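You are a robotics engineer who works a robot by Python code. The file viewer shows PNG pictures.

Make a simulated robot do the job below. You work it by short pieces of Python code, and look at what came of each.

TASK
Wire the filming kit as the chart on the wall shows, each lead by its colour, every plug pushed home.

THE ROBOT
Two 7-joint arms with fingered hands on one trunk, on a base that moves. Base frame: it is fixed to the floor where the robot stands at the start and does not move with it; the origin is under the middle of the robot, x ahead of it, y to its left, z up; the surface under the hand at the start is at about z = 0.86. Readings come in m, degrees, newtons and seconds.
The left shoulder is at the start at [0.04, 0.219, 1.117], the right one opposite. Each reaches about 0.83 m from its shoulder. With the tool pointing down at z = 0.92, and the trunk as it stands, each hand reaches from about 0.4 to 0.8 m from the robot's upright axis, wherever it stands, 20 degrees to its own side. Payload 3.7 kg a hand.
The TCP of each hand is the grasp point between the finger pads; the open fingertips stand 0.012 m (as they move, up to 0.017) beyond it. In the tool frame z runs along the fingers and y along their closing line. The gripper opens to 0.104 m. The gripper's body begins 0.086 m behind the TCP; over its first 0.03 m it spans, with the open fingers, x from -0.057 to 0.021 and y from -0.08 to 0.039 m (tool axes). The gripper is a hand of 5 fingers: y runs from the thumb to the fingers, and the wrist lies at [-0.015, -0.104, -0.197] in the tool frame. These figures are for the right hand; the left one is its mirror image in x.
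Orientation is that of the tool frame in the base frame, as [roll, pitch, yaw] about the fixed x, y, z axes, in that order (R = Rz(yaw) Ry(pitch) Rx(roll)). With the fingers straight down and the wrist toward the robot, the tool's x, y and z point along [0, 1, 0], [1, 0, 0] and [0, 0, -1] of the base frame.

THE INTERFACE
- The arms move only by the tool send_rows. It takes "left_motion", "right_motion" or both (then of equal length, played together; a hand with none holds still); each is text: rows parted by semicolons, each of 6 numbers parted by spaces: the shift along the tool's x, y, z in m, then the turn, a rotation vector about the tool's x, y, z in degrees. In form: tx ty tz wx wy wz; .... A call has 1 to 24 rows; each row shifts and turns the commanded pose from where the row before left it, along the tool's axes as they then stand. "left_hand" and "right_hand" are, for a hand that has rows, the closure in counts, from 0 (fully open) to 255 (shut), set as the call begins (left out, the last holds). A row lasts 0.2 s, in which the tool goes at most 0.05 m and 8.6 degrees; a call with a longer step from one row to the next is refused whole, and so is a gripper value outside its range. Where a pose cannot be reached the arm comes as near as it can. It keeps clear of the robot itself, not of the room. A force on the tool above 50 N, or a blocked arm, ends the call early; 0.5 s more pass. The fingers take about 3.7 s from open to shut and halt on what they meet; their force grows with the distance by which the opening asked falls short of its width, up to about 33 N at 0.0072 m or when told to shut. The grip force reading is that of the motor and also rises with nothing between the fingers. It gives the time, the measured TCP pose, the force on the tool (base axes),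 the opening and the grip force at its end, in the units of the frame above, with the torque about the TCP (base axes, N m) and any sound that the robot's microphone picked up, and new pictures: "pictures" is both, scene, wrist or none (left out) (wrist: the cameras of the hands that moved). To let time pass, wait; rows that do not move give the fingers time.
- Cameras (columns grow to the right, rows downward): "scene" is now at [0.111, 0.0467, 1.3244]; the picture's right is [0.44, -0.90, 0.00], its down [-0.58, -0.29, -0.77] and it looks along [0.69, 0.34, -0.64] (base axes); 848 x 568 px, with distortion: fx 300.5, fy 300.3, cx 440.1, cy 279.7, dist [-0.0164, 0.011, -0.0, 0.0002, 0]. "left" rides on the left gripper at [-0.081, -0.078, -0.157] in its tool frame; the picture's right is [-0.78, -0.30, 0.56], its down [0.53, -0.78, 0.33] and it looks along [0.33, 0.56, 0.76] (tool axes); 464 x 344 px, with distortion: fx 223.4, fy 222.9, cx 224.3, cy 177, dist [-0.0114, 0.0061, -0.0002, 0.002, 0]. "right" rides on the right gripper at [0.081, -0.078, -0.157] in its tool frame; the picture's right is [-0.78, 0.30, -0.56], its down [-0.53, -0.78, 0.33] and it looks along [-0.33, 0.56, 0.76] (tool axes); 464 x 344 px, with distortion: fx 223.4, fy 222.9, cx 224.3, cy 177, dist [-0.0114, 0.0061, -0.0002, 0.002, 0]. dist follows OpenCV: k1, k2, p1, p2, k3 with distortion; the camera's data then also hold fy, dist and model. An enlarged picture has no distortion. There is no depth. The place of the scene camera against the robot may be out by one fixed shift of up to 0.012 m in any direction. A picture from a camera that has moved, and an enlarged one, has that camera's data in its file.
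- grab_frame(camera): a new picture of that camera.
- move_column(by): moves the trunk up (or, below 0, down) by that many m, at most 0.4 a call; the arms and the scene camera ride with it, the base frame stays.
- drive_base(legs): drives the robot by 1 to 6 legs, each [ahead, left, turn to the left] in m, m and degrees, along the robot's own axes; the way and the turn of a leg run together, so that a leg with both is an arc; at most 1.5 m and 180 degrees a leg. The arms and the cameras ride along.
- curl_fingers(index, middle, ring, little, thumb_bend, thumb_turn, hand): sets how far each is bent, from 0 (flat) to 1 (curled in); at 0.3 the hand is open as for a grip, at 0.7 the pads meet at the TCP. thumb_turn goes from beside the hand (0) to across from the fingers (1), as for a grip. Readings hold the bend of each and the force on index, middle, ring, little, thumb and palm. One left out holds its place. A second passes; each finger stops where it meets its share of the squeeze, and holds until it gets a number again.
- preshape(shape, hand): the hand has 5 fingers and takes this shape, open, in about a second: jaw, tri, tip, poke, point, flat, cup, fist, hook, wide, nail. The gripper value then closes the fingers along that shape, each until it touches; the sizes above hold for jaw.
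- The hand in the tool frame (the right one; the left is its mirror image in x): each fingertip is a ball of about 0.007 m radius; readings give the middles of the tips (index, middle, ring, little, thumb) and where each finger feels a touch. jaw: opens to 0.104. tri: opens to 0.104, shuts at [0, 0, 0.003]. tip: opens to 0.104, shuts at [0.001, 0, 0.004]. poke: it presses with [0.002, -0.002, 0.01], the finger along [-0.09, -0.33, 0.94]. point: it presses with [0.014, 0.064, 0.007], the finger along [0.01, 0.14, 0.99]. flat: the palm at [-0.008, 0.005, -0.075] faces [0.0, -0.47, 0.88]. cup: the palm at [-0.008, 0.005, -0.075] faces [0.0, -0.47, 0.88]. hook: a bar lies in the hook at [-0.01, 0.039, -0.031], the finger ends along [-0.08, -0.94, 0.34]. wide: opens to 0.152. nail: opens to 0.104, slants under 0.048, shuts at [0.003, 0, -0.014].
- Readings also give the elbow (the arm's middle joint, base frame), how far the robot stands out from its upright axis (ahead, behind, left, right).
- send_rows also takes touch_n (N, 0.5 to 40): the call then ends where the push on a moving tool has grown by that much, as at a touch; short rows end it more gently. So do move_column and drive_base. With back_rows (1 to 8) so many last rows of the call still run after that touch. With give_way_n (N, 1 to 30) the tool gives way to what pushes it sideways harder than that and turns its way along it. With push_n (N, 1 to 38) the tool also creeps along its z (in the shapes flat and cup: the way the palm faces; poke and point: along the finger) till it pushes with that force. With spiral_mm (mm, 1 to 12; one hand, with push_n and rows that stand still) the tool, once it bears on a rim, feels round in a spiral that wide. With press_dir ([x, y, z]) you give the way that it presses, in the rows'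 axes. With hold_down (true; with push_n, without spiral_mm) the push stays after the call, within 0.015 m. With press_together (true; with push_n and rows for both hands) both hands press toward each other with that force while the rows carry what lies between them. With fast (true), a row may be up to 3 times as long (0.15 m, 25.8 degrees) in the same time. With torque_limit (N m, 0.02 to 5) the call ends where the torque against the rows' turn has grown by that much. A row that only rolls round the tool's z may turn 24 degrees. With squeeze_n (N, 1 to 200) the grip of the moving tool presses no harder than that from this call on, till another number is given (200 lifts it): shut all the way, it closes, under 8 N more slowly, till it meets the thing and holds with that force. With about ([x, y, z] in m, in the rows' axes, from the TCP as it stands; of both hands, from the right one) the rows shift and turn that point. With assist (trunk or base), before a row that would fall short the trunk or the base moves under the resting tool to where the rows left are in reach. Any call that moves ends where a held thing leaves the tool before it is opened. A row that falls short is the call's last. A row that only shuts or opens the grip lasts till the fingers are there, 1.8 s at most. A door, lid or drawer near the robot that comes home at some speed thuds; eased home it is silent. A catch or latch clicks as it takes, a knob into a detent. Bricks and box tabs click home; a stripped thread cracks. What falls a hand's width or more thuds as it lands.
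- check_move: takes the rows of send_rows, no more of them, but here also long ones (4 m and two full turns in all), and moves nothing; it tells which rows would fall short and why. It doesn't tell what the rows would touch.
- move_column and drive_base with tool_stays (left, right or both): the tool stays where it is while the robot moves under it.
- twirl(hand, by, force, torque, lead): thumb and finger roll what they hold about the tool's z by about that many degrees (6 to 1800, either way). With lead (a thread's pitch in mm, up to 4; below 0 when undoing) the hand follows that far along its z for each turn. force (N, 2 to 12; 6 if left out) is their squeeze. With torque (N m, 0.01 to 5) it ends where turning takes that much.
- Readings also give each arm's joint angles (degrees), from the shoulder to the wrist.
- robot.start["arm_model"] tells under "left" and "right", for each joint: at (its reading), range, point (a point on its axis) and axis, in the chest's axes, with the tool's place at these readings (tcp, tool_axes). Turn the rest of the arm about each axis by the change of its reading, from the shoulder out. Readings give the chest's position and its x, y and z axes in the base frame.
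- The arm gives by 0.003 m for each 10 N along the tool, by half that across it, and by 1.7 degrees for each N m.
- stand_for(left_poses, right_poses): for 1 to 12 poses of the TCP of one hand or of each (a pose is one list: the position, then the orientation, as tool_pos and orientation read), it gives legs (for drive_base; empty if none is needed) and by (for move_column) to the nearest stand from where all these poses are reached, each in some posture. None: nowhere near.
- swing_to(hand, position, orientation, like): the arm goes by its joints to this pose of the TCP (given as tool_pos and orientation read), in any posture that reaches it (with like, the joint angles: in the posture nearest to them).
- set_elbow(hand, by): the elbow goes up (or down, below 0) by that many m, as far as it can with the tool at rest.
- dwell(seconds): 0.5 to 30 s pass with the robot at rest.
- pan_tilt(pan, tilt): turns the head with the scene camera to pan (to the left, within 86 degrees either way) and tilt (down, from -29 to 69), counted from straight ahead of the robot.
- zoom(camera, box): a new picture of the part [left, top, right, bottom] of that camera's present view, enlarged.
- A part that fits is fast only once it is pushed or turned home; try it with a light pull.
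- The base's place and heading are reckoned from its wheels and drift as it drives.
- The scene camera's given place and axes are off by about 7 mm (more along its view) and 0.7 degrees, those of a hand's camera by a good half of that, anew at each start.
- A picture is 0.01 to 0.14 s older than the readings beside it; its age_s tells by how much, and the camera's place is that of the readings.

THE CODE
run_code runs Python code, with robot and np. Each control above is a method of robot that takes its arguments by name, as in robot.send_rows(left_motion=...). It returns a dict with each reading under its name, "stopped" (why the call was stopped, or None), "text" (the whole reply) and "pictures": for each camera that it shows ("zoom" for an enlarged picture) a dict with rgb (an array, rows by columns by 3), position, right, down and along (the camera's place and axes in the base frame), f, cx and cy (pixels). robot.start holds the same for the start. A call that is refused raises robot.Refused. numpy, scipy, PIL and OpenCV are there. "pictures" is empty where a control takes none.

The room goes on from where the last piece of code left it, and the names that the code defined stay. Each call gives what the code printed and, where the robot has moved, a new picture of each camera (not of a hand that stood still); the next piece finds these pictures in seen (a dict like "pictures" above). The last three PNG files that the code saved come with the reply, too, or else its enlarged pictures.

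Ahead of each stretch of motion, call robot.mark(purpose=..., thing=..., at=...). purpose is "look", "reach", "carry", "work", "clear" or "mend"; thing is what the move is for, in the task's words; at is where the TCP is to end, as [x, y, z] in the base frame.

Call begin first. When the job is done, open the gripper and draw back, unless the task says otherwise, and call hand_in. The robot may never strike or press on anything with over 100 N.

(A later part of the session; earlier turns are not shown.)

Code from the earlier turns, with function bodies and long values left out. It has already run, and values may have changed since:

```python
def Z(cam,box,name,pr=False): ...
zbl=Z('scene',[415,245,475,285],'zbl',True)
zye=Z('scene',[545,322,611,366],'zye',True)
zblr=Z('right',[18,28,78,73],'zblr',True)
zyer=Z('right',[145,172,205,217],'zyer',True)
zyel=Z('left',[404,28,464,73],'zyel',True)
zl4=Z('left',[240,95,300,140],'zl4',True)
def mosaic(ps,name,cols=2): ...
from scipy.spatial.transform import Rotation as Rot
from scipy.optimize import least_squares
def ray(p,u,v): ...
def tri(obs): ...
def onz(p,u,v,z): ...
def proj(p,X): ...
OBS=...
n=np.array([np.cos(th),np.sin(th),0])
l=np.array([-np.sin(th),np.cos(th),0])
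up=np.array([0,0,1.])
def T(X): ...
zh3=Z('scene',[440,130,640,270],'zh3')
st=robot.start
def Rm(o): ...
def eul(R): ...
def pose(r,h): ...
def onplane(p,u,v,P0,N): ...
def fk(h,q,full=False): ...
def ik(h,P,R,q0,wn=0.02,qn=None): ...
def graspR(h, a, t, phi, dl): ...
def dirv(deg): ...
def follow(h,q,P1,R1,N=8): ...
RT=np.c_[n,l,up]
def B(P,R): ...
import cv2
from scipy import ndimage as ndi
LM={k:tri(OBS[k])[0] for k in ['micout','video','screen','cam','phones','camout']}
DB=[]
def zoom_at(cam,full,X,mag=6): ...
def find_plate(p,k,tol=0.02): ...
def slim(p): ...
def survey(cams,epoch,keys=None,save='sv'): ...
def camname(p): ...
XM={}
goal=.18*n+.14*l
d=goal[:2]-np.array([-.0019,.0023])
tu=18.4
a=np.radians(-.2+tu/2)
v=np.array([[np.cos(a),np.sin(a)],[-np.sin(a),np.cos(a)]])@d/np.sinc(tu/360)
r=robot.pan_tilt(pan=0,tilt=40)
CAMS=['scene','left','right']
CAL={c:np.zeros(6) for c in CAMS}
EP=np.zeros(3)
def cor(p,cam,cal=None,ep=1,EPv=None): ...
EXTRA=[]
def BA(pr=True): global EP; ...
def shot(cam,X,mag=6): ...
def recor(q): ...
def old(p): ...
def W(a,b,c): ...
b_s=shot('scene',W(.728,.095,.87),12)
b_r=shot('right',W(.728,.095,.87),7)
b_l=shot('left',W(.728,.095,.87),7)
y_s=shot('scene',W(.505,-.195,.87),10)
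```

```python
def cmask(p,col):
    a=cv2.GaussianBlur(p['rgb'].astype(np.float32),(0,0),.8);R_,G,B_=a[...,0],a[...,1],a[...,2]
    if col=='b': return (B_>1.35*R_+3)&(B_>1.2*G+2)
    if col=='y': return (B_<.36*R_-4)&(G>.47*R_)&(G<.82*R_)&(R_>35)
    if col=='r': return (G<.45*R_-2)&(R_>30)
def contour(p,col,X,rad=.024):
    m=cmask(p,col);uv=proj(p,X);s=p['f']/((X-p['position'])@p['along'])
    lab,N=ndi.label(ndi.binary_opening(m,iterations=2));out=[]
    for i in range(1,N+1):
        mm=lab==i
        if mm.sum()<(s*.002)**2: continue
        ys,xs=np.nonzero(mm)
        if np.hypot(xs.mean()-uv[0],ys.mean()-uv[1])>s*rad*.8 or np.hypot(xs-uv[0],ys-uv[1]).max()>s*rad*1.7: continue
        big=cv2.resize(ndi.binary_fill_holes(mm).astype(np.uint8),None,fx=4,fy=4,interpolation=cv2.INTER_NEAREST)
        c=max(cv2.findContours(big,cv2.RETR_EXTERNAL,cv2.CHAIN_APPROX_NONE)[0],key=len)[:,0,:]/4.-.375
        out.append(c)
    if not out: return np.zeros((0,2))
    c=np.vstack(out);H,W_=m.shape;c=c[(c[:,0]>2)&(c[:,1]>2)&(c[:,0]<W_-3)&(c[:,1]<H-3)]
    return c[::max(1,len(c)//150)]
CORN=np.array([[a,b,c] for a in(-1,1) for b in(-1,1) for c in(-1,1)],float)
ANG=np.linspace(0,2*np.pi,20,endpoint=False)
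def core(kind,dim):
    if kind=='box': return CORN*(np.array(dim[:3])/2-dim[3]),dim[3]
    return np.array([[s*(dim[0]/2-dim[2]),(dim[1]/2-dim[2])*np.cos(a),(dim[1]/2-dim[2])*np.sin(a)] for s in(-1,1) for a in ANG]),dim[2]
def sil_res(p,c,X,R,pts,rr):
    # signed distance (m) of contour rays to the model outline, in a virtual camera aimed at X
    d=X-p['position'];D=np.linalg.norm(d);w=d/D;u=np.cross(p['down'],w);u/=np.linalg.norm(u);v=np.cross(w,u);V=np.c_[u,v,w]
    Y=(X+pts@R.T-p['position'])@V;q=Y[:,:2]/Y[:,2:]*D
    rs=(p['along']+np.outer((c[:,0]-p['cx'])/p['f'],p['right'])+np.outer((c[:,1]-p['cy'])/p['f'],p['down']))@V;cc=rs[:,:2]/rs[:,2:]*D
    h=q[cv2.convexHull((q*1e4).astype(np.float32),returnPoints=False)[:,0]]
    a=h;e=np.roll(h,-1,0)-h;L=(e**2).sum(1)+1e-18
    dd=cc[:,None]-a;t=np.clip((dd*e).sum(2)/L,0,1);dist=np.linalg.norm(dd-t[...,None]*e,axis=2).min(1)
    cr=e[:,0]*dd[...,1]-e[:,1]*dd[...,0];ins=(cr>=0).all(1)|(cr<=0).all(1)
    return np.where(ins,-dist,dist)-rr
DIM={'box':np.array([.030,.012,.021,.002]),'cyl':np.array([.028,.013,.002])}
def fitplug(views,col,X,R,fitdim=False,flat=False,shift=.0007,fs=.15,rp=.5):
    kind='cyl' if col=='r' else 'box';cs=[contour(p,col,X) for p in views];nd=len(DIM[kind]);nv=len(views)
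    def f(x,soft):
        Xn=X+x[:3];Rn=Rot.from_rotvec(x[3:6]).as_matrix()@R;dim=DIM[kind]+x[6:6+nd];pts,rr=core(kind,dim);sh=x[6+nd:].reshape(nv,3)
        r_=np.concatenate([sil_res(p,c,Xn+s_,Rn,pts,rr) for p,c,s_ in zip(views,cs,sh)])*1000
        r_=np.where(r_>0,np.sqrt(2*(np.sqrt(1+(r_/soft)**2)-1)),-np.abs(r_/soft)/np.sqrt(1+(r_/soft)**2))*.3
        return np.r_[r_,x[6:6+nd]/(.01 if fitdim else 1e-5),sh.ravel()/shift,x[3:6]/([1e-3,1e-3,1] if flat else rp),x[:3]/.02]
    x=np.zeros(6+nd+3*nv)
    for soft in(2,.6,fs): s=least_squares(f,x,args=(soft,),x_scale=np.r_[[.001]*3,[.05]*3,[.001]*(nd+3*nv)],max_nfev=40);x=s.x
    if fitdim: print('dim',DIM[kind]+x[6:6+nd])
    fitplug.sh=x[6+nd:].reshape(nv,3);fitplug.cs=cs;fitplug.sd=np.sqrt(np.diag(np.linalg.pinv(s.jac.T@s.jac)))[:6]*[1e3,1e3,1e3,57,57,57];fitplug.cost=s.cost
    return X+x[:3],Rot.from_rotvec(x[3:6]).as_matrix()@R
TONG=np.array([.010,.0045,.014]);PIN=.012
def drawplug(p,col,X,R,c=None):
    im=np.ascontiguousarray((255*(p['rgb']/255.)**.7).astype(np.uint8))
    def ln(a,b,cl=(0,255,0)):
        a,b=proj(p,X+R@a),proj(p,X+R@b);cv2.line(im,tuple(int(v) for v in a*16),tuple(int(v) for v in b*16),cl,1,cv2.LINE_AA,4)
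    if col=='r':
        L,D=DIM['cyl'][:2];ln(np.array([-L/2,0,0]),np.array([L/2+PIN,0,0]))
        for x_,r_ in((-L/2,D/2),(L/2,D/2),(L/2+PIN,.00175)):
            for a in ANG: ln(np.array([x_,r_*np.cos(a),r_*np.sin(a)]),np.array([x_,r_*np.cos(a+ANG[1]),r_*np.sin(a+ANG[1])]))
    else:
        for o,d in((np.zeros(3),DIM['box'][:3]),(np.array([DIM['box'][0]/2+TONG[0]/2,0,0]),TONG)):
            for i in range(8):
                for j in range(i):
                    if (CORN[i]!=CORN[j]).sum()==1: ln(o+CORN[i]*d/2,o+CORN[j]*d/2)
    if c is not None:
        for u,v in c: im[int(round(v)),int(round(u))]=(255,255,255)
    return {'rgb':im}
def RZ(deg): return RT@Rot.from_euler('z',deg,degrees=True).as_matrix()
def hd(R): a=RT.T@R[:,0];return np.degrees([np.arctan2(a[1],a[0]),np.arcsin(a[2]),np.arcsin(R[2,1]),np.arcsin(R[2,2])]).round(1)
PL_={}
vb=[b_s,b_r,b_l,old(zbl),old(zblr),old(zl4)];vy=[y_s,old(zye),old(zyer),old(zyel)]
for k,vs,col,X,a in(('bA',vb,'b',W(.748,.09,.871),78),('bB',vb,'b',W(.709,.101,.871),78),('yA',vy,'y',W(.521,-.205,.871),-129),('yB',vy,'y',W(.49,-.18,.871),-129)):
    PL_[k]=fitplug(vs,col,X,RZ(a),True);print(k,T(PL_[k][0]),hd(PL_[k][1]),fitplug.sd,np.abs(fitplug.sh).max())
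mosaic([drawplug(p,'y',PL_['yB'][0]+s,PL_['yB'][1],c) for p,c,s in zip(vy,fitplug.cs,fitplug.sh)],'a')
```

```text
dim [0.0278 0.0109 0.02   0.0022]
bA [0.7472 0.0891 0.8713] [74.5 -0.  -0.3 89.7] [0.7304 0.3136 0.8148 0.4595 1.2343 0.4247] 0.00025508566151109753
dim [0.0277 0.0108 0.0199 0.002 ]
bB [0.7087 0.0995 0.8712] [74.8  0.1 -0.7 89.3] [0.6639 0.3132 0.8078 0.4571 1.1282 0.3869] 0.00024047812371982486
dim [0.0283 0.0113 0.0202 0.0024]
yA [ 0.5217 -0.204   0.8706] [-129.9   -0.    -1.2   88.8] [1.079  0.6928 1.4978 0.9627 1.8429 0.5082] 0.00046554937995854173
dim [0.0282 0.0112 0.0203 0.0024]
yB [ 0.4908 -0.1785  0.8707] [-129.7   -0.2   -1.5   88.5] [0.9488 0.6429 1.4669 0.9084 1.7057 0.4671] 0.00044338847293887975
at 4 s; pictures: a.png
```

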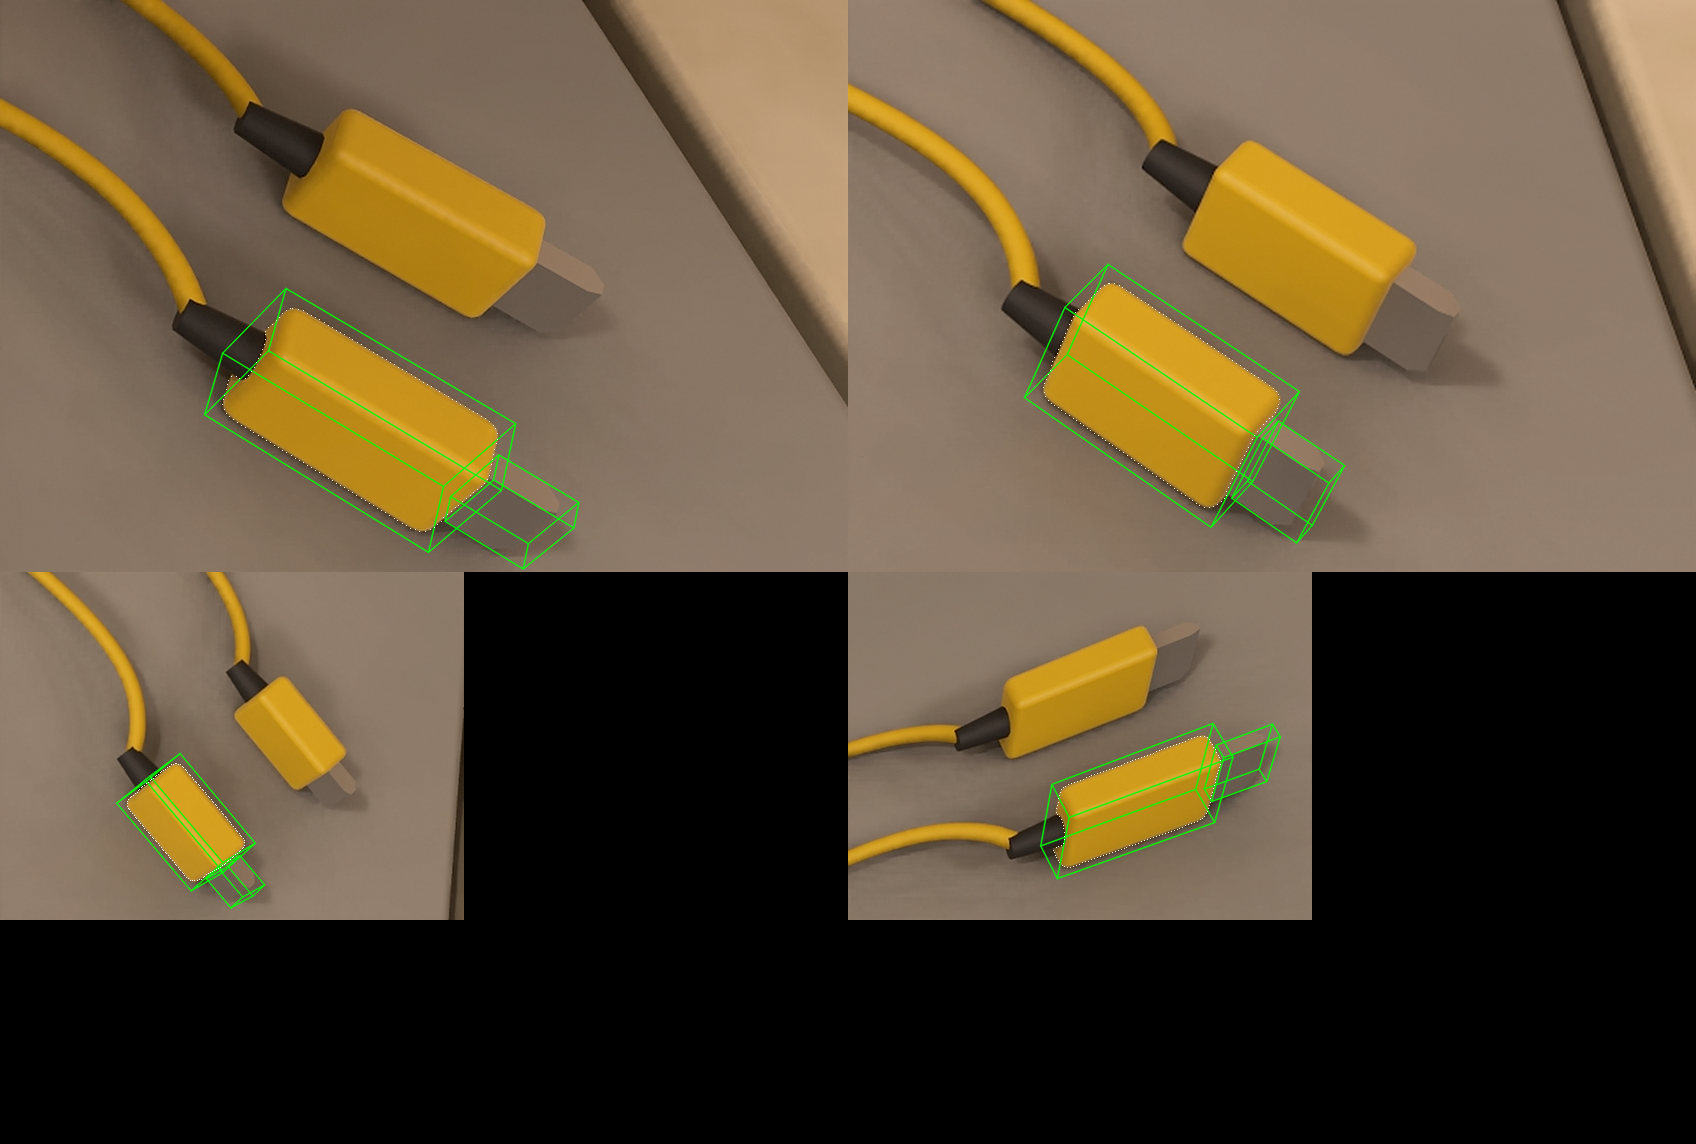

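```python
DIM['box']=np.array([.028,.011,.020,.0022]);TONG=np.array([.009,.0045,.014])
robot.mark(purpose='reach',thing='blue plug',at=list(PL_['bA'][0]))
r=robot.preshape(shape='tri',hand='right');last=r
def show(r,h):
    print('t',r['time'],'stopped',r['stopped'],'| T',T(np.array(r[h+'_tool_pos'])),r[h+'_orientation'],'F',T(np.array(r[h+'_contact_force'])).round(1),'M',r[h+'_moment'])
    print('   gap',r[h+'_finger_gap'],'grip',r[h+'_grasp_force'],'bend',r[h+'_bend'],'ff',r[h+'_finger forces'],'q',r[h+'_joint angles'])
    print('   tips',r[h+'_fingertips'])
    ex={k:v for k,v in r.items() if k not in st and k!='pictures'}
    if ex: print('   ',ex)
    o=[x for x in r['text'].split('\n') if x.split(':')[0] not in r]
    if o: print('   ',o)
show(r,'right')
```

```text
t 4.5 stopped None | T [0.6056 0.1267 1.1314] [-179.9, 0.2, 108.1] F [-0.   0.3 -0.4] M [-0.03, 0.01, 0.03]
   gap 0.1021 grip 0.1 bend [0.31, 0.3, 0.94, 0.93, 0.3, 0.97] ff [0.1, 0.1, 0.0, 0.0, 0.0, 0.0] q [112.6, 19.8, -73.5, 105.9, -100.2, 104.5, -97.1]
   tips [[0.0079, 0.058, 0.0028], [-0.0095, 0.0589, 0.0037], [-0.0237, -0.0073, -0.0533], [-0.0379, -0.0086, -0.0572], [-0.0004, -0.0591, 0.0022]]
at 5 s; pictures: scene
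```

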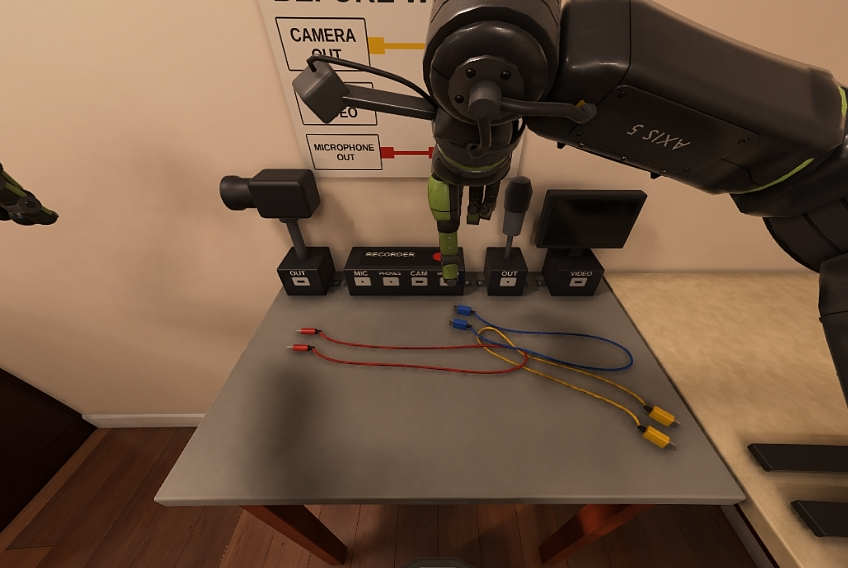

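```python
from scipy.special import comb
def mkrows(P0,R0,poses):
    rows=[]
    for P,R in poses:
        rows.append(np.r_[R0.T@(P-P0),Rot.from_matrix(R0.T@R).as_rotvec(degrees=True)]);P0,R0=P,R
    return np.array(rows)
def txt(rows): return '; '.join(' '.join('%.5f'%v for v in r_) for r_ in rows)
def path(P0,R0,P1,R1,via=(),N=None,vm=.04,wm=8.,rs=(0,1)):
    C=np.array([P0,*via,P1]);k=len(C)-1;tt=np.linspace(0,1,300)
    Pz=sum(comb(k,i)*np.outer(tt**i*(1-tt)**(k-i),C[i]) for i in range(k+1))
    w=Rot.from_matrix(R0.T@R1).as_rotvec();ang=np.degrees(np.linalg.norm(w))
    rf=np.clip((tt-rs[0])/(rs[1]-rs[0]),0,1)
    cost=np.r_[0,np.cumsum(np.maximum(np.linalg.norm(np.diff(Pz,axis=0),axis=1)/vm,np.diff(rf)*ang/wm)+1e-9)]
    if N is None: N=int(np.ceil(cost[-1]+.9)) if cost[-1]>1 else 1
    wts=np.ones(N)
    if N>2: wts[0]=.6;wts[-1]=.5
    s=np.cumsum(wts)/wts.sum()*cost[-1]
    return [(np.array([np.interp(x,cost,Pz[:,j]) for j in range(3)]),R0@Rot.from_rotvec(w*np.interp(x,cost,rf)).as_matrix()) for x in s]
def send(h,poses,hand=None,still=0,check=False,quiet=False,**kw):
    global last
    P0,R0=pose(last,h);rows=mkrows(P0,R0,poses) if poses else np.zeros((0,6))
    rows=np.vstack([rows,np.zeros((still,6))])
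    if check: print(len(rows),robot.check_move(**{h+'_motion':txt(rows)})['text']);return
    a={h+'_motion':txt(rows)}
    if hand is not None: a[h+'_hand']=int(hand)
    last=robot.send_rows(**a,**kw)
    if not quiet:
        show(last,h)
        if poses: P,R=pose(last,h);print('   err mm',(T(P-poses[-1][0])*1000).round(1),'deg',T(Rot.from_matrix(R@poses[-1][1].T).as_rotvec(degrees=True)).round(2))
    return last
def go(h,P,R=None,via=(),N=None,vm=.04,wm=8.,rs=(0,1),**kw):
    P0,R0=pose(last,h)
    return send(h,path(P0,R0,np.array(P),R0 if R is None else R,via,N,vm,wm,rs),**kw)
def flatgrasp(h,X,R,phi=25,dl=7):
    a=R[:,0].copy();a[2]=0;a/=np.linalg.norm(a);t=np.cross(a,up)*(1 if h=='right' else -1)
    return X-a*.003+up*.0045,graspR(h,a,t,phi,dl)
Pg,Rg=flatgrasp('right',*PL_['bA'])
print(T(Pg),RT.T@Rg)
Pp=Pg+up*.045
go('right',Pp,Rg,via=[Pp+up*.07-.04*n],check=True)
robot.mark(purpose='reach',thing='blue plug',at=list(Pg))
go('right',Pp,Rg,via=[Pp+up*.07-.04*n],hand=186)
```

```text
[0.7464 0.0862 0.8758] [[ 0.2419  0.9428  0.2294]
 [ 0.8734 -0.3145  0.3717]
 [ 0.4226  0.1105 -0.8996]]
8 every row is in reach
right fingertips at the last pose, as now bent (base frame): [[0.74, 0.323, 0.928], [0.742, 0.308, 0.92], [0.671, 0.27, 0.957], [0.669, 0.257, 0.955], [0.624, 0.316, 0.912]]
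t 7.2 stopped None | T [0.7456 0.0859 0.9197] [173.3, -25.0, 92.8] F [ 0.2 -1.  -0.9] M [-0.05, 0.03, -0.01]
   gap 0.0285 grip 0.1 bend [0.59, 0.6, 0.95, 0.96, 0.58, 1.0] ff [0.0, 0.0, 0.0, 0.1, 0.0, 0.0] q [84.4, 34.2, -89.5, 106.7, -141.7, 69.9, -72.7]
   tips [[0.0085, 0.0207, 0.0042], [-0.0089, 0.0214, 0.0036], [-0.0246, -0.0071, -0.055], [-0.0365, -0.008, -0.0616], [-0.0002, -0.0231, 0.0029]]
    {"right joints allow a turn about the tool's z of": [320.0, -140.0]}
   err mm [-0.7 -0.3 -1.1] deg [0.07 0.26 0.2 ]
at 7 s; pictures: scene, right
```

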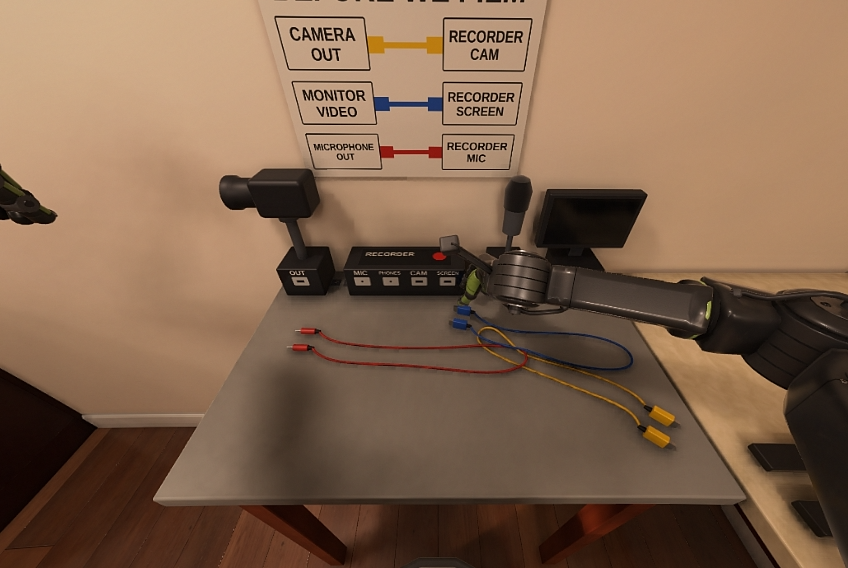

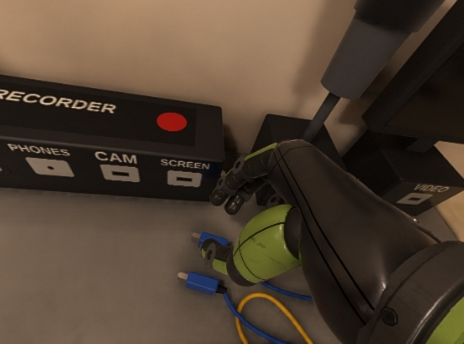

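```python
DB[:]=[o for o in DB if not o['k'].startswith('screw')]
for k in list(XM):
    if k.startswith('screw'): del XM[k]
survey(['scene','right'],1);V=BA()
b_r2=shot('right',PL_['bB'][0],5);b_s2=shot('scene',W(.728,.095,.87),12)
vb=[recor(p) for p in vb]
PL_['bB']=fitplug(vb+[b_r2,b_s2],'b',*PL_['bB'],True);print(T(PL_['bB'][0]),hd(PL_['bB'][1]),(fitplug.sh*1000).round(1))
PL_['bA']=fitplug(vb+[b_s2],'b',*PL_['bA'],True);print(T(PL_['bA'][0]),hd(PL_['bA'][1]))
def drawtips(p,h,im=None):
    im=np.ascontiguousarray((255*(p['rgb']/255.)**.6).astype(np.uint8)) if im is None else im
    P,R=pose(last,h)
    for i in(0,1,4):
        X=P+R@np.array(last[h+'_fingertips'][i]);uv=proj(p,X);rr=.007*p['f']/((X-p['position'])@p['along'])
        cv2.circle(im,tuple(int(v) for v in uv),int(rr),(0,255,255),1,cv2.LINE_AA)
    return {'rgb':im}
P,R=pose(last,'right');mosaic([drawtips(shot('right',P,3),'right'),drawtips(shot('scene',P,8),'right')],'a')
```

```text
56 scene screen [ 1.7 15.6] 0.82
57 scene cam [ 2.3 14.5] 0.81
58 scene phones [ 3.2 13.6] 0.81
59 scene camout [ 5.4 10.5] 0.82
60 scene mic [ 3.8 13. ] 0.81
61 right video [ 8.8 11.1] 0.81
62 right screen [ 6.7 16.3] 0.78
63 right cam [10.9 19.1] 0.78
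64 right phones [16.7 22.5] 0.77
65 right dot [ 6.2 21.5] 1.08
scene [-0.3 -4.6 -3.2  0.9  1.1 -5.1] [2.1 2.5 2.  2.9 2.9 2.3]
left [ 1.4  1.4  0.1 -3.1 -1.1  3.8] [1.8 1.9 2.  3.1 2.3 2.5]
right [ 0.8 -4.7  0.9 -0.5 -4.9  8.4] [1.6 1.6 2.2 2.9 2.2 2.3]
micout [ 0.8047 -0.0101  0.9031] [2.4 1.7 2.4]
video [ 0.8053 -0.1657  0.9031] [2.4 2.  2.4]
screen [0.8038 0.1224 0.9031] [2.3 1.5 2.2]
cam [0.8036 0.1846 0.9032] [2.3 1.5 2.2]
phones [0.8033 0.2469 0.9031] [2.2 1.5 2.2]
camout [0.8023 0.4447 0.903 ] [2.4 1.7 2.2]
mic [0.8029 0.3091 0.9031] [2.3 1.5 2.2]
dot [0.8517 0.1406 0.9362] [2.4 1.5 2.1]
EP [-0.0007 -0.0003 -0.    ] cost 12.09468710187513 rms 0.47155057365611547 [(65, 'dot', np.float64(1.6)), (27, 'bluebackA', np.float64(1.3)), (7, 'dot', np.float64(1.2)), (30, 'bluebackB', np.float64(1.0))]
dim [0.0279 0.0109 0.0202 0.002 ]
[0.7115 0.0981 0.8678] [74.7  0.1 -0.7 89.3] [[-0.1  0.1 -0.1]
 [ 0.2 -0.1  0.1]
 [-0.2 -0.1  0. ]
 [ 0.2 -0.2  0.1]
 [-0.1  0.1 -0. ]
 [-0.1  0.2 -0.1]
 [ 0.3 -0.2  0.1]
 [-0.1  0.1 -0.1]]
dim [0.028  0.0109 0.0202 0.0022]
[0.7501 0.0876 0.868 ] [74.7  0.2 -0.3 89.7]
at 7 s; pictures: sv.png, a.png
```

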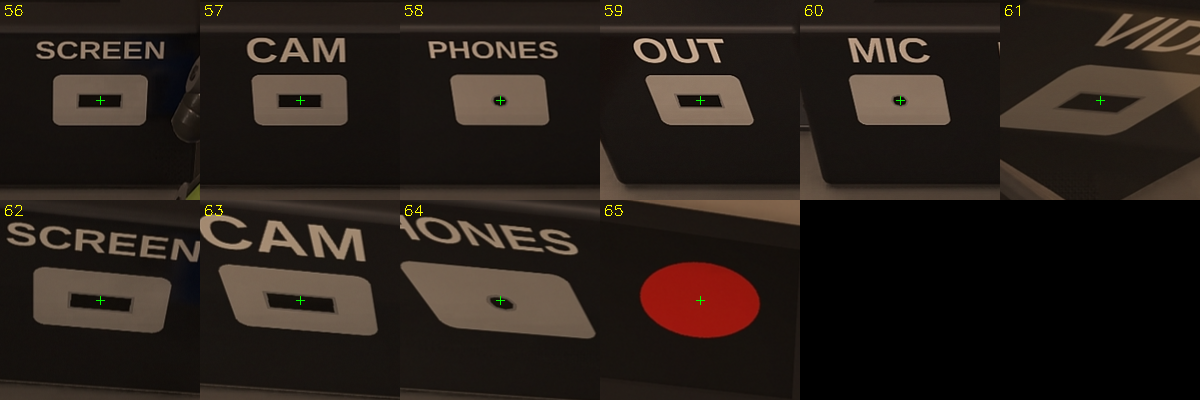

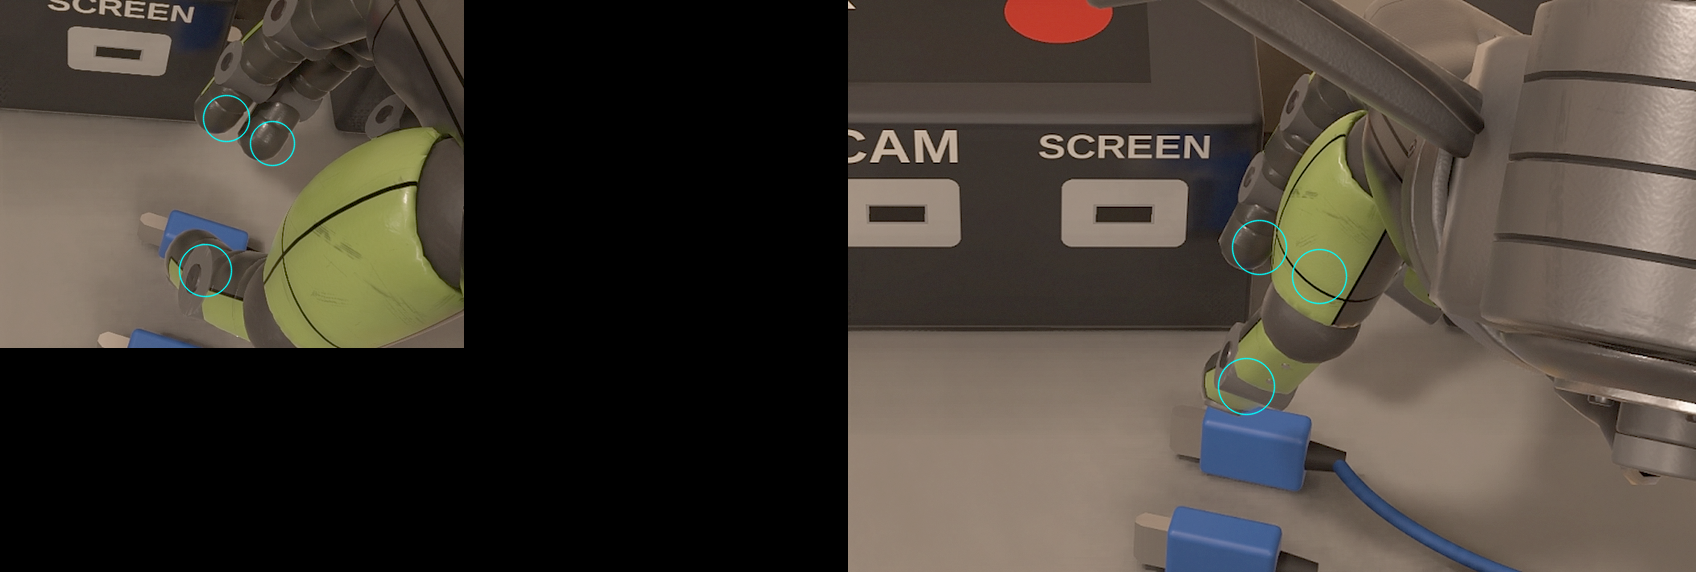

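```python
t_r=shot('right',P+R@np.array([0,.0,.003]),5);t_s=shot('scene',P,14)
a=drawtips(t_r,'right')['rgb'];mosaic([{'rgb':cv2.resize(a,None,fx=2,fy=2,interpolation=cv2.INTER_CUBIC)}],'a',1);mosaic([drawtips(t_s,'right')],'b',1)
Pl,Rl=pose(last,'left')
tl1=shot('left',Pl+Rl@np.array([0,.058,.003]),6);tl2=shot('left',Pl+Rl@np.array([0,-.058,.003]),6);tl3=shot('scene',Pl+Rl@np.array([0,.058,.003]),9)
mosaic([drawtips(p,'left') for p in(tl1,tl2,tl3)],'c',2)
```

```text
at 7 s; pictures: a.png, b.png, c.png
```

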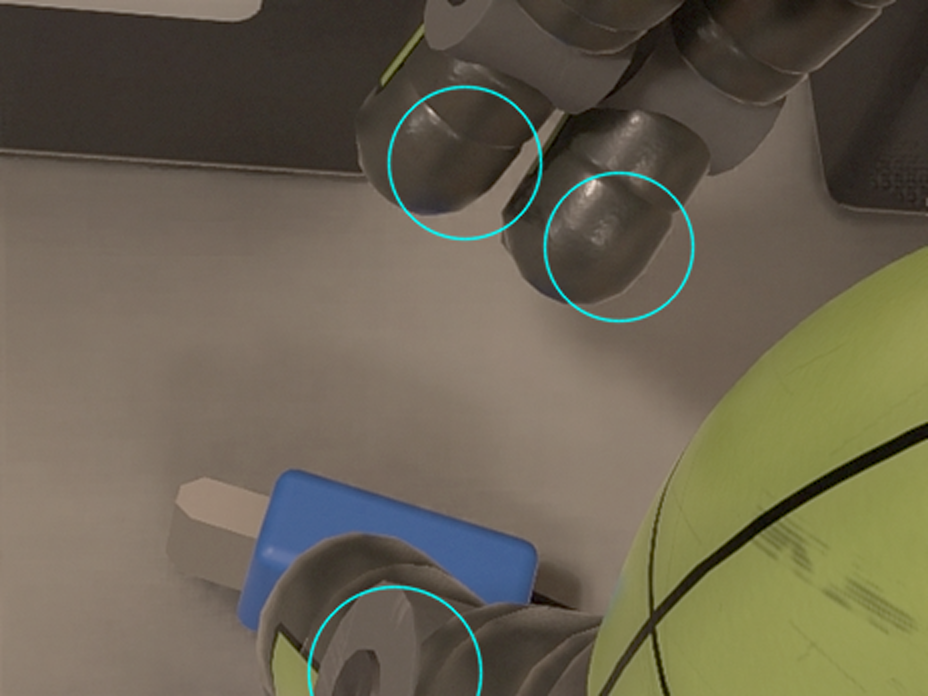

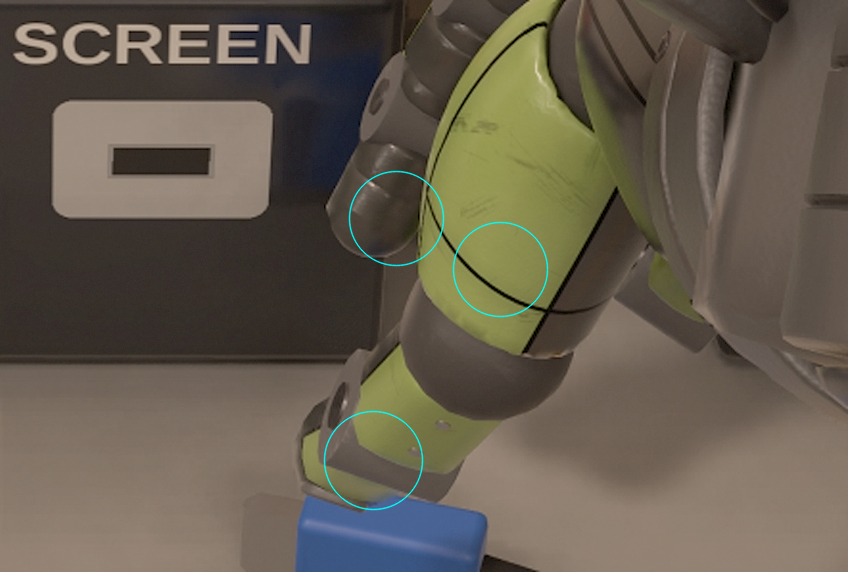

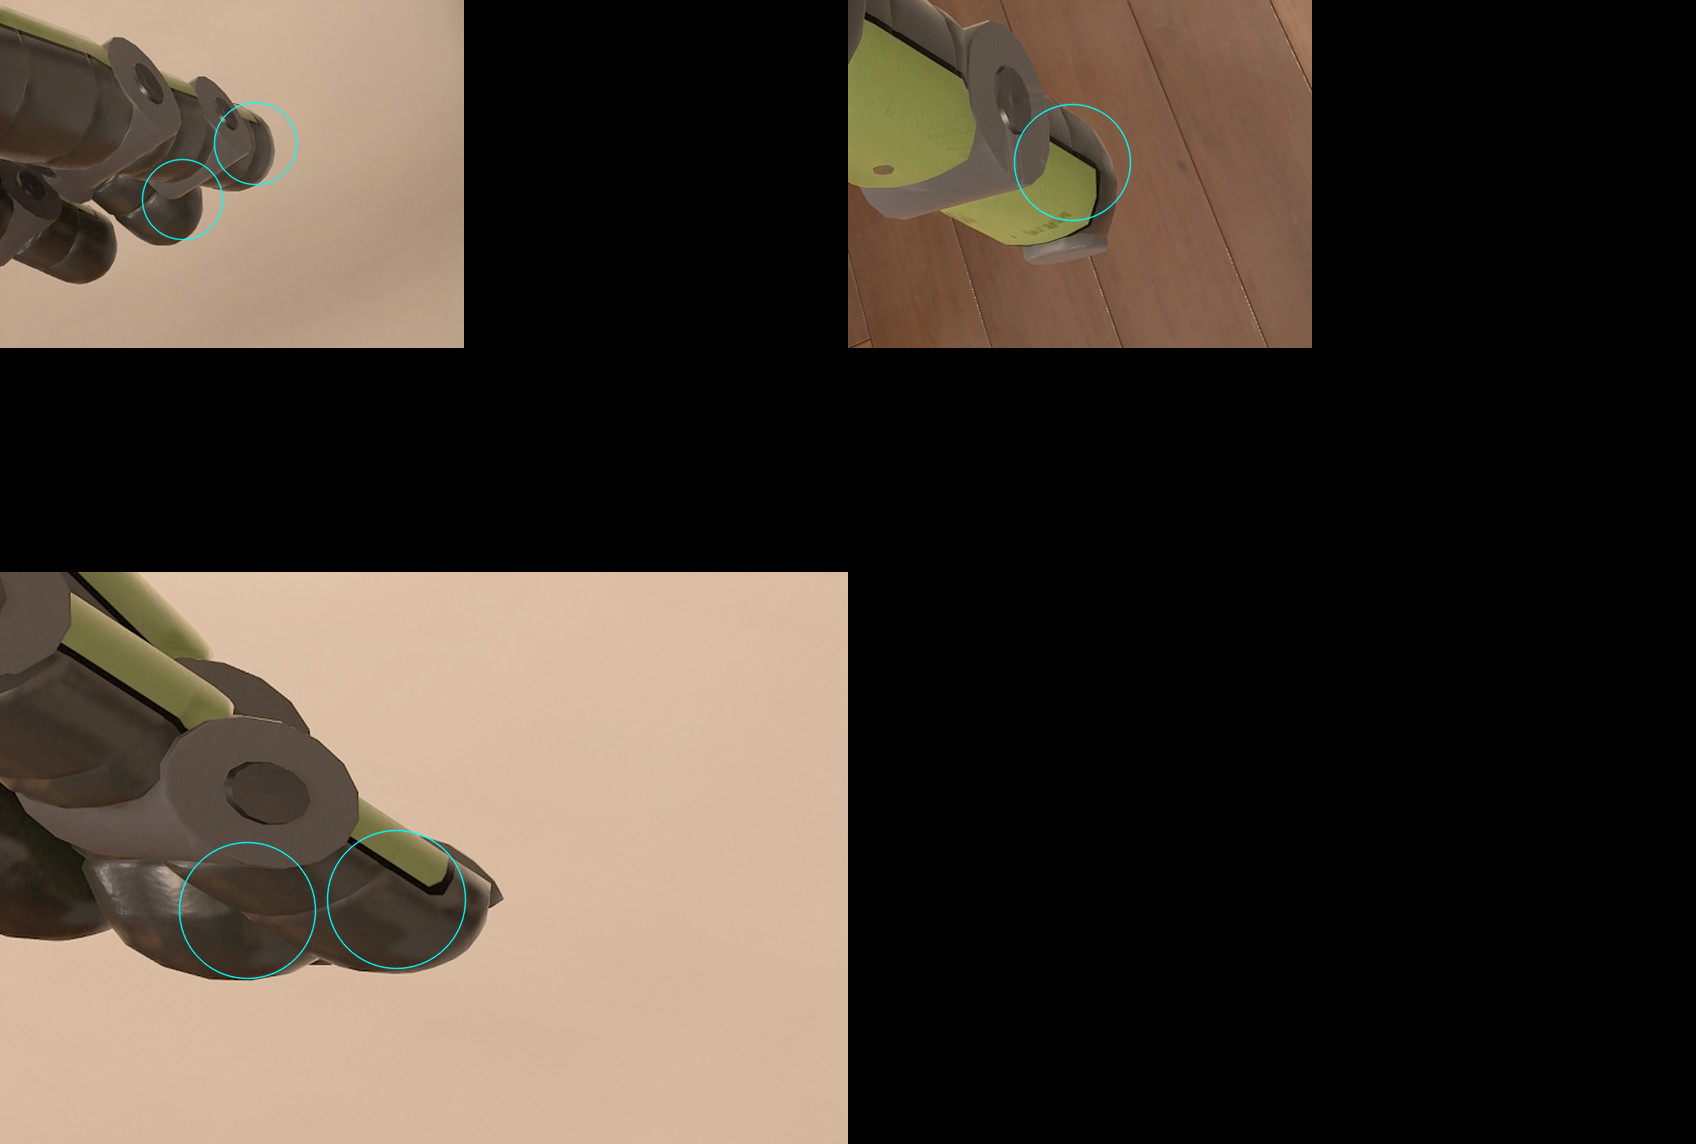

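```python
def addtip(p,h,i,uv,sig=.0008):
    P,R=pose(last,h);X=P+R@np.array(last[h+'_fingertips'][i]);raw=slim(p['raw']);cam=p['cam'];s=p['f']/((X-p['position'])@p['along'])
    EXTRA.append(lambda D,cal:(proj(cor(raw,cam,cal),X)-uv)/(s*sig))
addtip(t_r,'right',0,(216.3,68.8));addtip(t_r,'right',1,(289.3,114.3));addtip(t_r,'right',4,(178,317),.0012)
addtip(t_s,'right',0,(374,211));addtip(t_s,'right',4,(351,452),.0015)
addtip(tl1,'left',0,(233,150));addtip(tl1,'left',1,(162,205));addtip(tl2,'left',4,(202,177),.0012);addtip(tl3,'left',0,(416,330),.0012)
V=BA()
vb=[recor(p) for p in vb];b_r2=recor(b_r2);b_s2=recor(b_s2);t_r=recor(t_r)
PL_['bB']=fitplug(vb+[b_r2,b_s2],'b',*PL_['bB']);print(T(PL_['bB'][0]),hd(PL_['bB'][1]))
PL_['bA']=fitplug(vb+[b_s2,t_r],'b',*PL_['bA']);print(T(PL_['bA'][0]),hd(PL_['bA'][1]),(fitplug.sh*1000).round(1))
# tall things
zo=old(zh3);Sc=cor(seen['scene'],'scene');Rc=cor(seen['right'],'right')
print('micpost',T(onz(zo,205,366,LM['dot'][2])),'monpost',T(onz(zo,445,378,LM['dot'][2])))
print('mon bl',T(tri([(zo,304,337),(Rc,357,128)])[0]),'mic body bottom',T(tri([(zo,213,270),(Rc,341,80)])[0]))
```

```text
scene [ 2.3 -3.7 -5.8  0.7  1.5 -4.3] [1.6 1.5 0.9 2.4 2.6 1.7]
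left [ 4.6  0.5 -2.1 -2.5 -1.   4.4] [0.7 0.8 1.1 2.6 1.7 1.7]
right [ 4.  -3.6 -0.4 -4.6 -5.6  7.9] [0.6 0.7 1.2 2.4 2.  1.9]
micout [ 0.8019 -0.0131  0.9041] [1.6 0.7 1.6]
video [ 0.8028 -0.1689  0.9037] [1.6 1.  1.6]
screen [0.8012 0.1193 0.9042] [1.3 0.6 1.4]
cam [0.801  0.1814 0.9042] [1.2 0.6 1.4]
phones [0.8008 0.2436 0.9041] [1.2 0.6 1.4]
camout [0.7995 0.4411 0.9045] [1.2 1.  1.5]
mic [0.8004 0.3058 0.9042] [1.2 0.7 1.4]
dot [0.8491 0.1375 0.9371] [1.4 0.6 1.4]
EP [-0.0007 -0.0001 -0.0002] cost 20.22517009891628 rms 0.5009233509101993 [(65, 'dot', np.float64(1.8)), (7, 'dot', np.float64(1.3)), (27, 'bluebackA', np.float64(1.2)), (35, 'yelbackB', np.float64(1.0))]
[0.7089 0.095  0.8689] [74.7  0.1  0.2 89.8]
[0.7474 0.0845 0.8692] [74.6  0.1  0.4 89.6] [[-0.3  0.3 -0.2]
 [ 0.7 -0.3  0.5]
 [ 0.1 -0.1  0.2]
 [ 0.4 -0.5  0.2]
 [-0.3  0.2 -0.1]
 [-0.4  0.2 -0.3]
 [-0.2  0.2 -0.2]
 [-0.1 -0.1 -0.1]]
micpost [ 0.8495 -0.0151  0.9371] monpost [ 0.8573 -0.1706  0.9371]
mon bl [ 0.8638 -0.077   0.9537] mic body bottom [ 0.8508 -0.0131  1.0058]
at 7 s; pictures: none, as the robot has not moved
```

```python
Pg,Rg=flatgrasp('right',*PL_['bA']);Pg=Pg+up*.001
robot.mark(purpose='reach',thing='blue plug',at=list(Pg))
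go('right',Pg,Rg,via=[Pg+up*.02],N=4)
def look(h,X=None,mag=4,smag=12,name='a'):
    P,R=pose(last,h);X=P if X is None else X
    v=[shot(h,X,mag),shot('scene',X,smag)]
    a=drawtips(v[0],h)['rgb'];mosaic([{'rgb':cv2.resize(a,None,fx=1.64,fy=1.64,interpolation=cv2.INTER_CUBIC)},drawtips(v[1],h)],name);return v
def tipsin(h,X,R):
    P,Rt=pose(last,h);print('tips in plug frame mm (index, middle, thumb)',((P+np.array(last[h+'_fingertips'])[[0,1,4]]@Rt.T-X)@R*1000).round(1).tolist())
v=look('right');tipsin('right',*PL_['bA'])
X,R=fitplug(v,'b',*PL_['bA']);print(T(X),hd(R),fitplug.sd)
```

```text
t 8.4 stopped None | T [0.7471 0.0816 0.8752] [172.7, -25.0, 93.0] F [0.5 0.4 0.3] M [-0.04, 0.05, 0.0]
   gap 0.0286 grip 0.0 bend [0.59, 0.6, 0.95, 0.96, 0.58, 1.0] ff [0.0, 0.0, 0.1, 0.0, 0.6, 0.1] q [79.5, 34.4, -91.8, 105.5, -148.3, 66.6, -70.2]
   tips [[0.0085, 0.0207, 0.0042], [-0.0089, 0.0214, 0.0036], [-0.0246, -0.0071, -0.055], [-0.0365, -0.008, -0.0616], [-0.0002, -0.0231, 0.0029]]
    {'right_touch': [None, None, None, None, [-0.0031, -0.0358, -0.0097]], "right joints allow a turn about the tool's z of": [320.0, -140.0]}
   err mm [ 0.5 -0.   0.5] deg [-0.07 -0.26  0.1 ]
tips in plug frame mm (index, middle, thumb) [[5.6, -21.4, 8.4], [-10.5, -22.2, 1.7], [-0.7, 22.1, 0.5]]
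[0.7387 0.0879 0.8797] [74.4 -0.4 41.4 48.6] [ 1.6837  0.7491  2.9144  2.306  24.1672  2.9359]
at 8 s; pictures: scene, right, a.png
```

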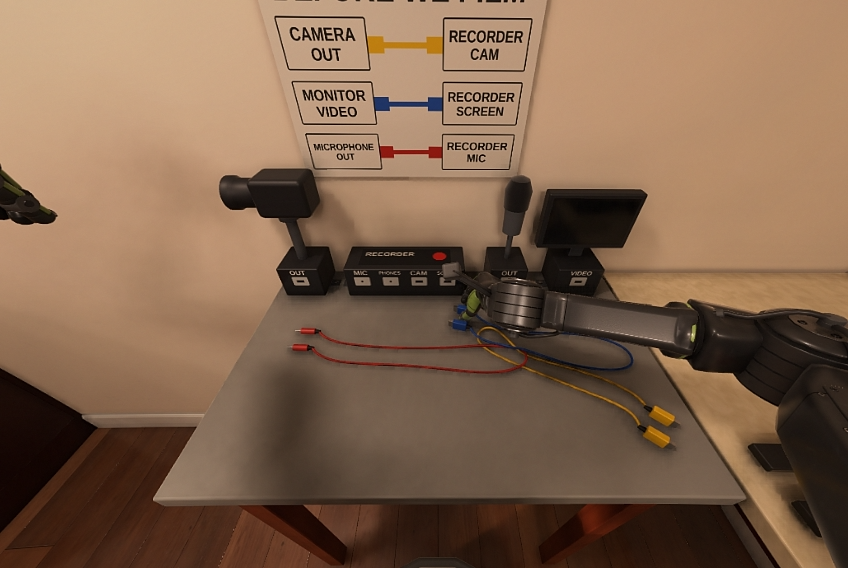

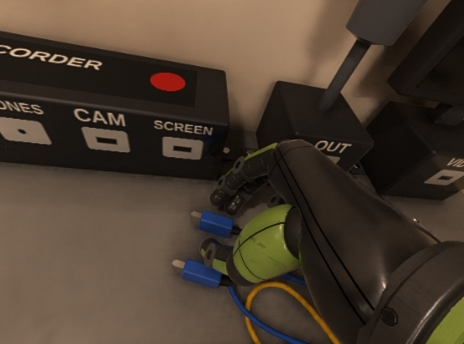

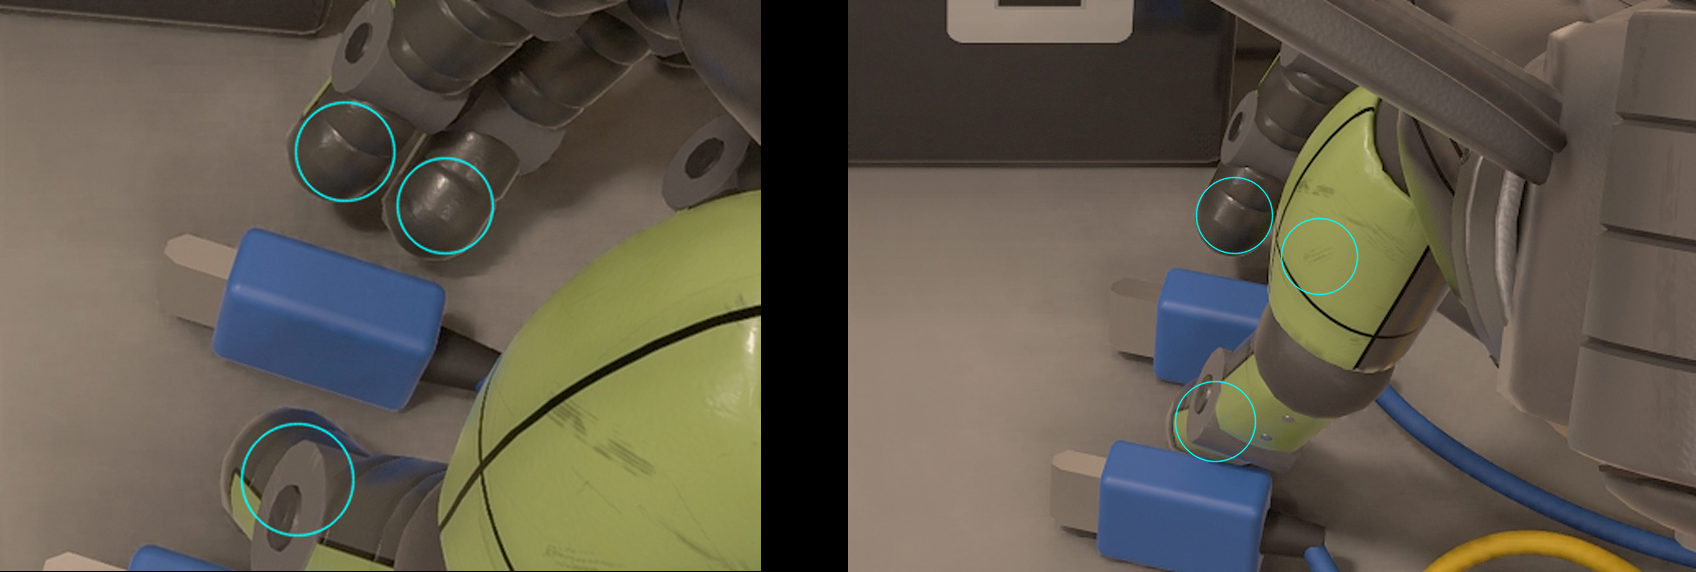

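```python
X,R=fitplug(v,'b',PL_['bA'][0],RZ(74.6),flat=True);print(T(X),hd(R),fitplug.sd)
P,Rt=pose(last,'right');P1=P-up*.0015+R[:,0]*.0004
send('right',[(P,Rt),(P,Rt),((P+P1)/2,Rt),(P1,Rt)],hand=255,still=4,squeeze_n=22)
v=look('right');tipsin('right',*PL_['bA'])
```

```text
[0.7312 0.0875 0.8908] [73. -0.  0. 90.] [1.4187 0.5647 1.9184 0.0569 0.057  1.1338]
t 11.5 stopped None | T [0.7477 0.083  0.8748] [172.7, -24.9, 92.9] F [-0.6 -0.   1.6] M [0.02, -0.01, 0.0]
   gap 0.0029 grip 21.8 bend [0.67, 0.7, 1.0, 1.0, 0.67, 1.0] ff [12.6, 11.4, 0.1, 0.0, 22.0, 0.0] q [79.4, 34.3, -91.8, 105.3, -148.5, 66.6, -70.1]
   tips [[0.0102, 0.0087, 0.0053], [-0.0106, 0.0082, 0.0033], [-0.0247, -0.0044, -0.0663], [-0.0364, -0.0051, -0.0706], [0.0024, -0.0109, 0.0031]]
    {'left_mean force': [0.04, 0.1, -0.05], 'right_mean force': [-0.09, -0.16, 2.0], 'right_touch': [[0.01, 0.0051, 0.004], [-0.01, 0.0038, 0.0036], None, None, [0.0017, -0.0071, 0.0038]], "right joints allow a turn about the tool's z of": [320.0, -140.0]}
   err mm [0.5 1.  1.1] deg [-0.1   0.03 -0.1 ]
tips in plug frame mm (index, middle, thumb) [[9.6, -10.0, 6.2], [-10.1, -9.3, -0.8], [2.6, 9.7, 2.5]]
at 12 s; pictures: scene, right, a.png
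```

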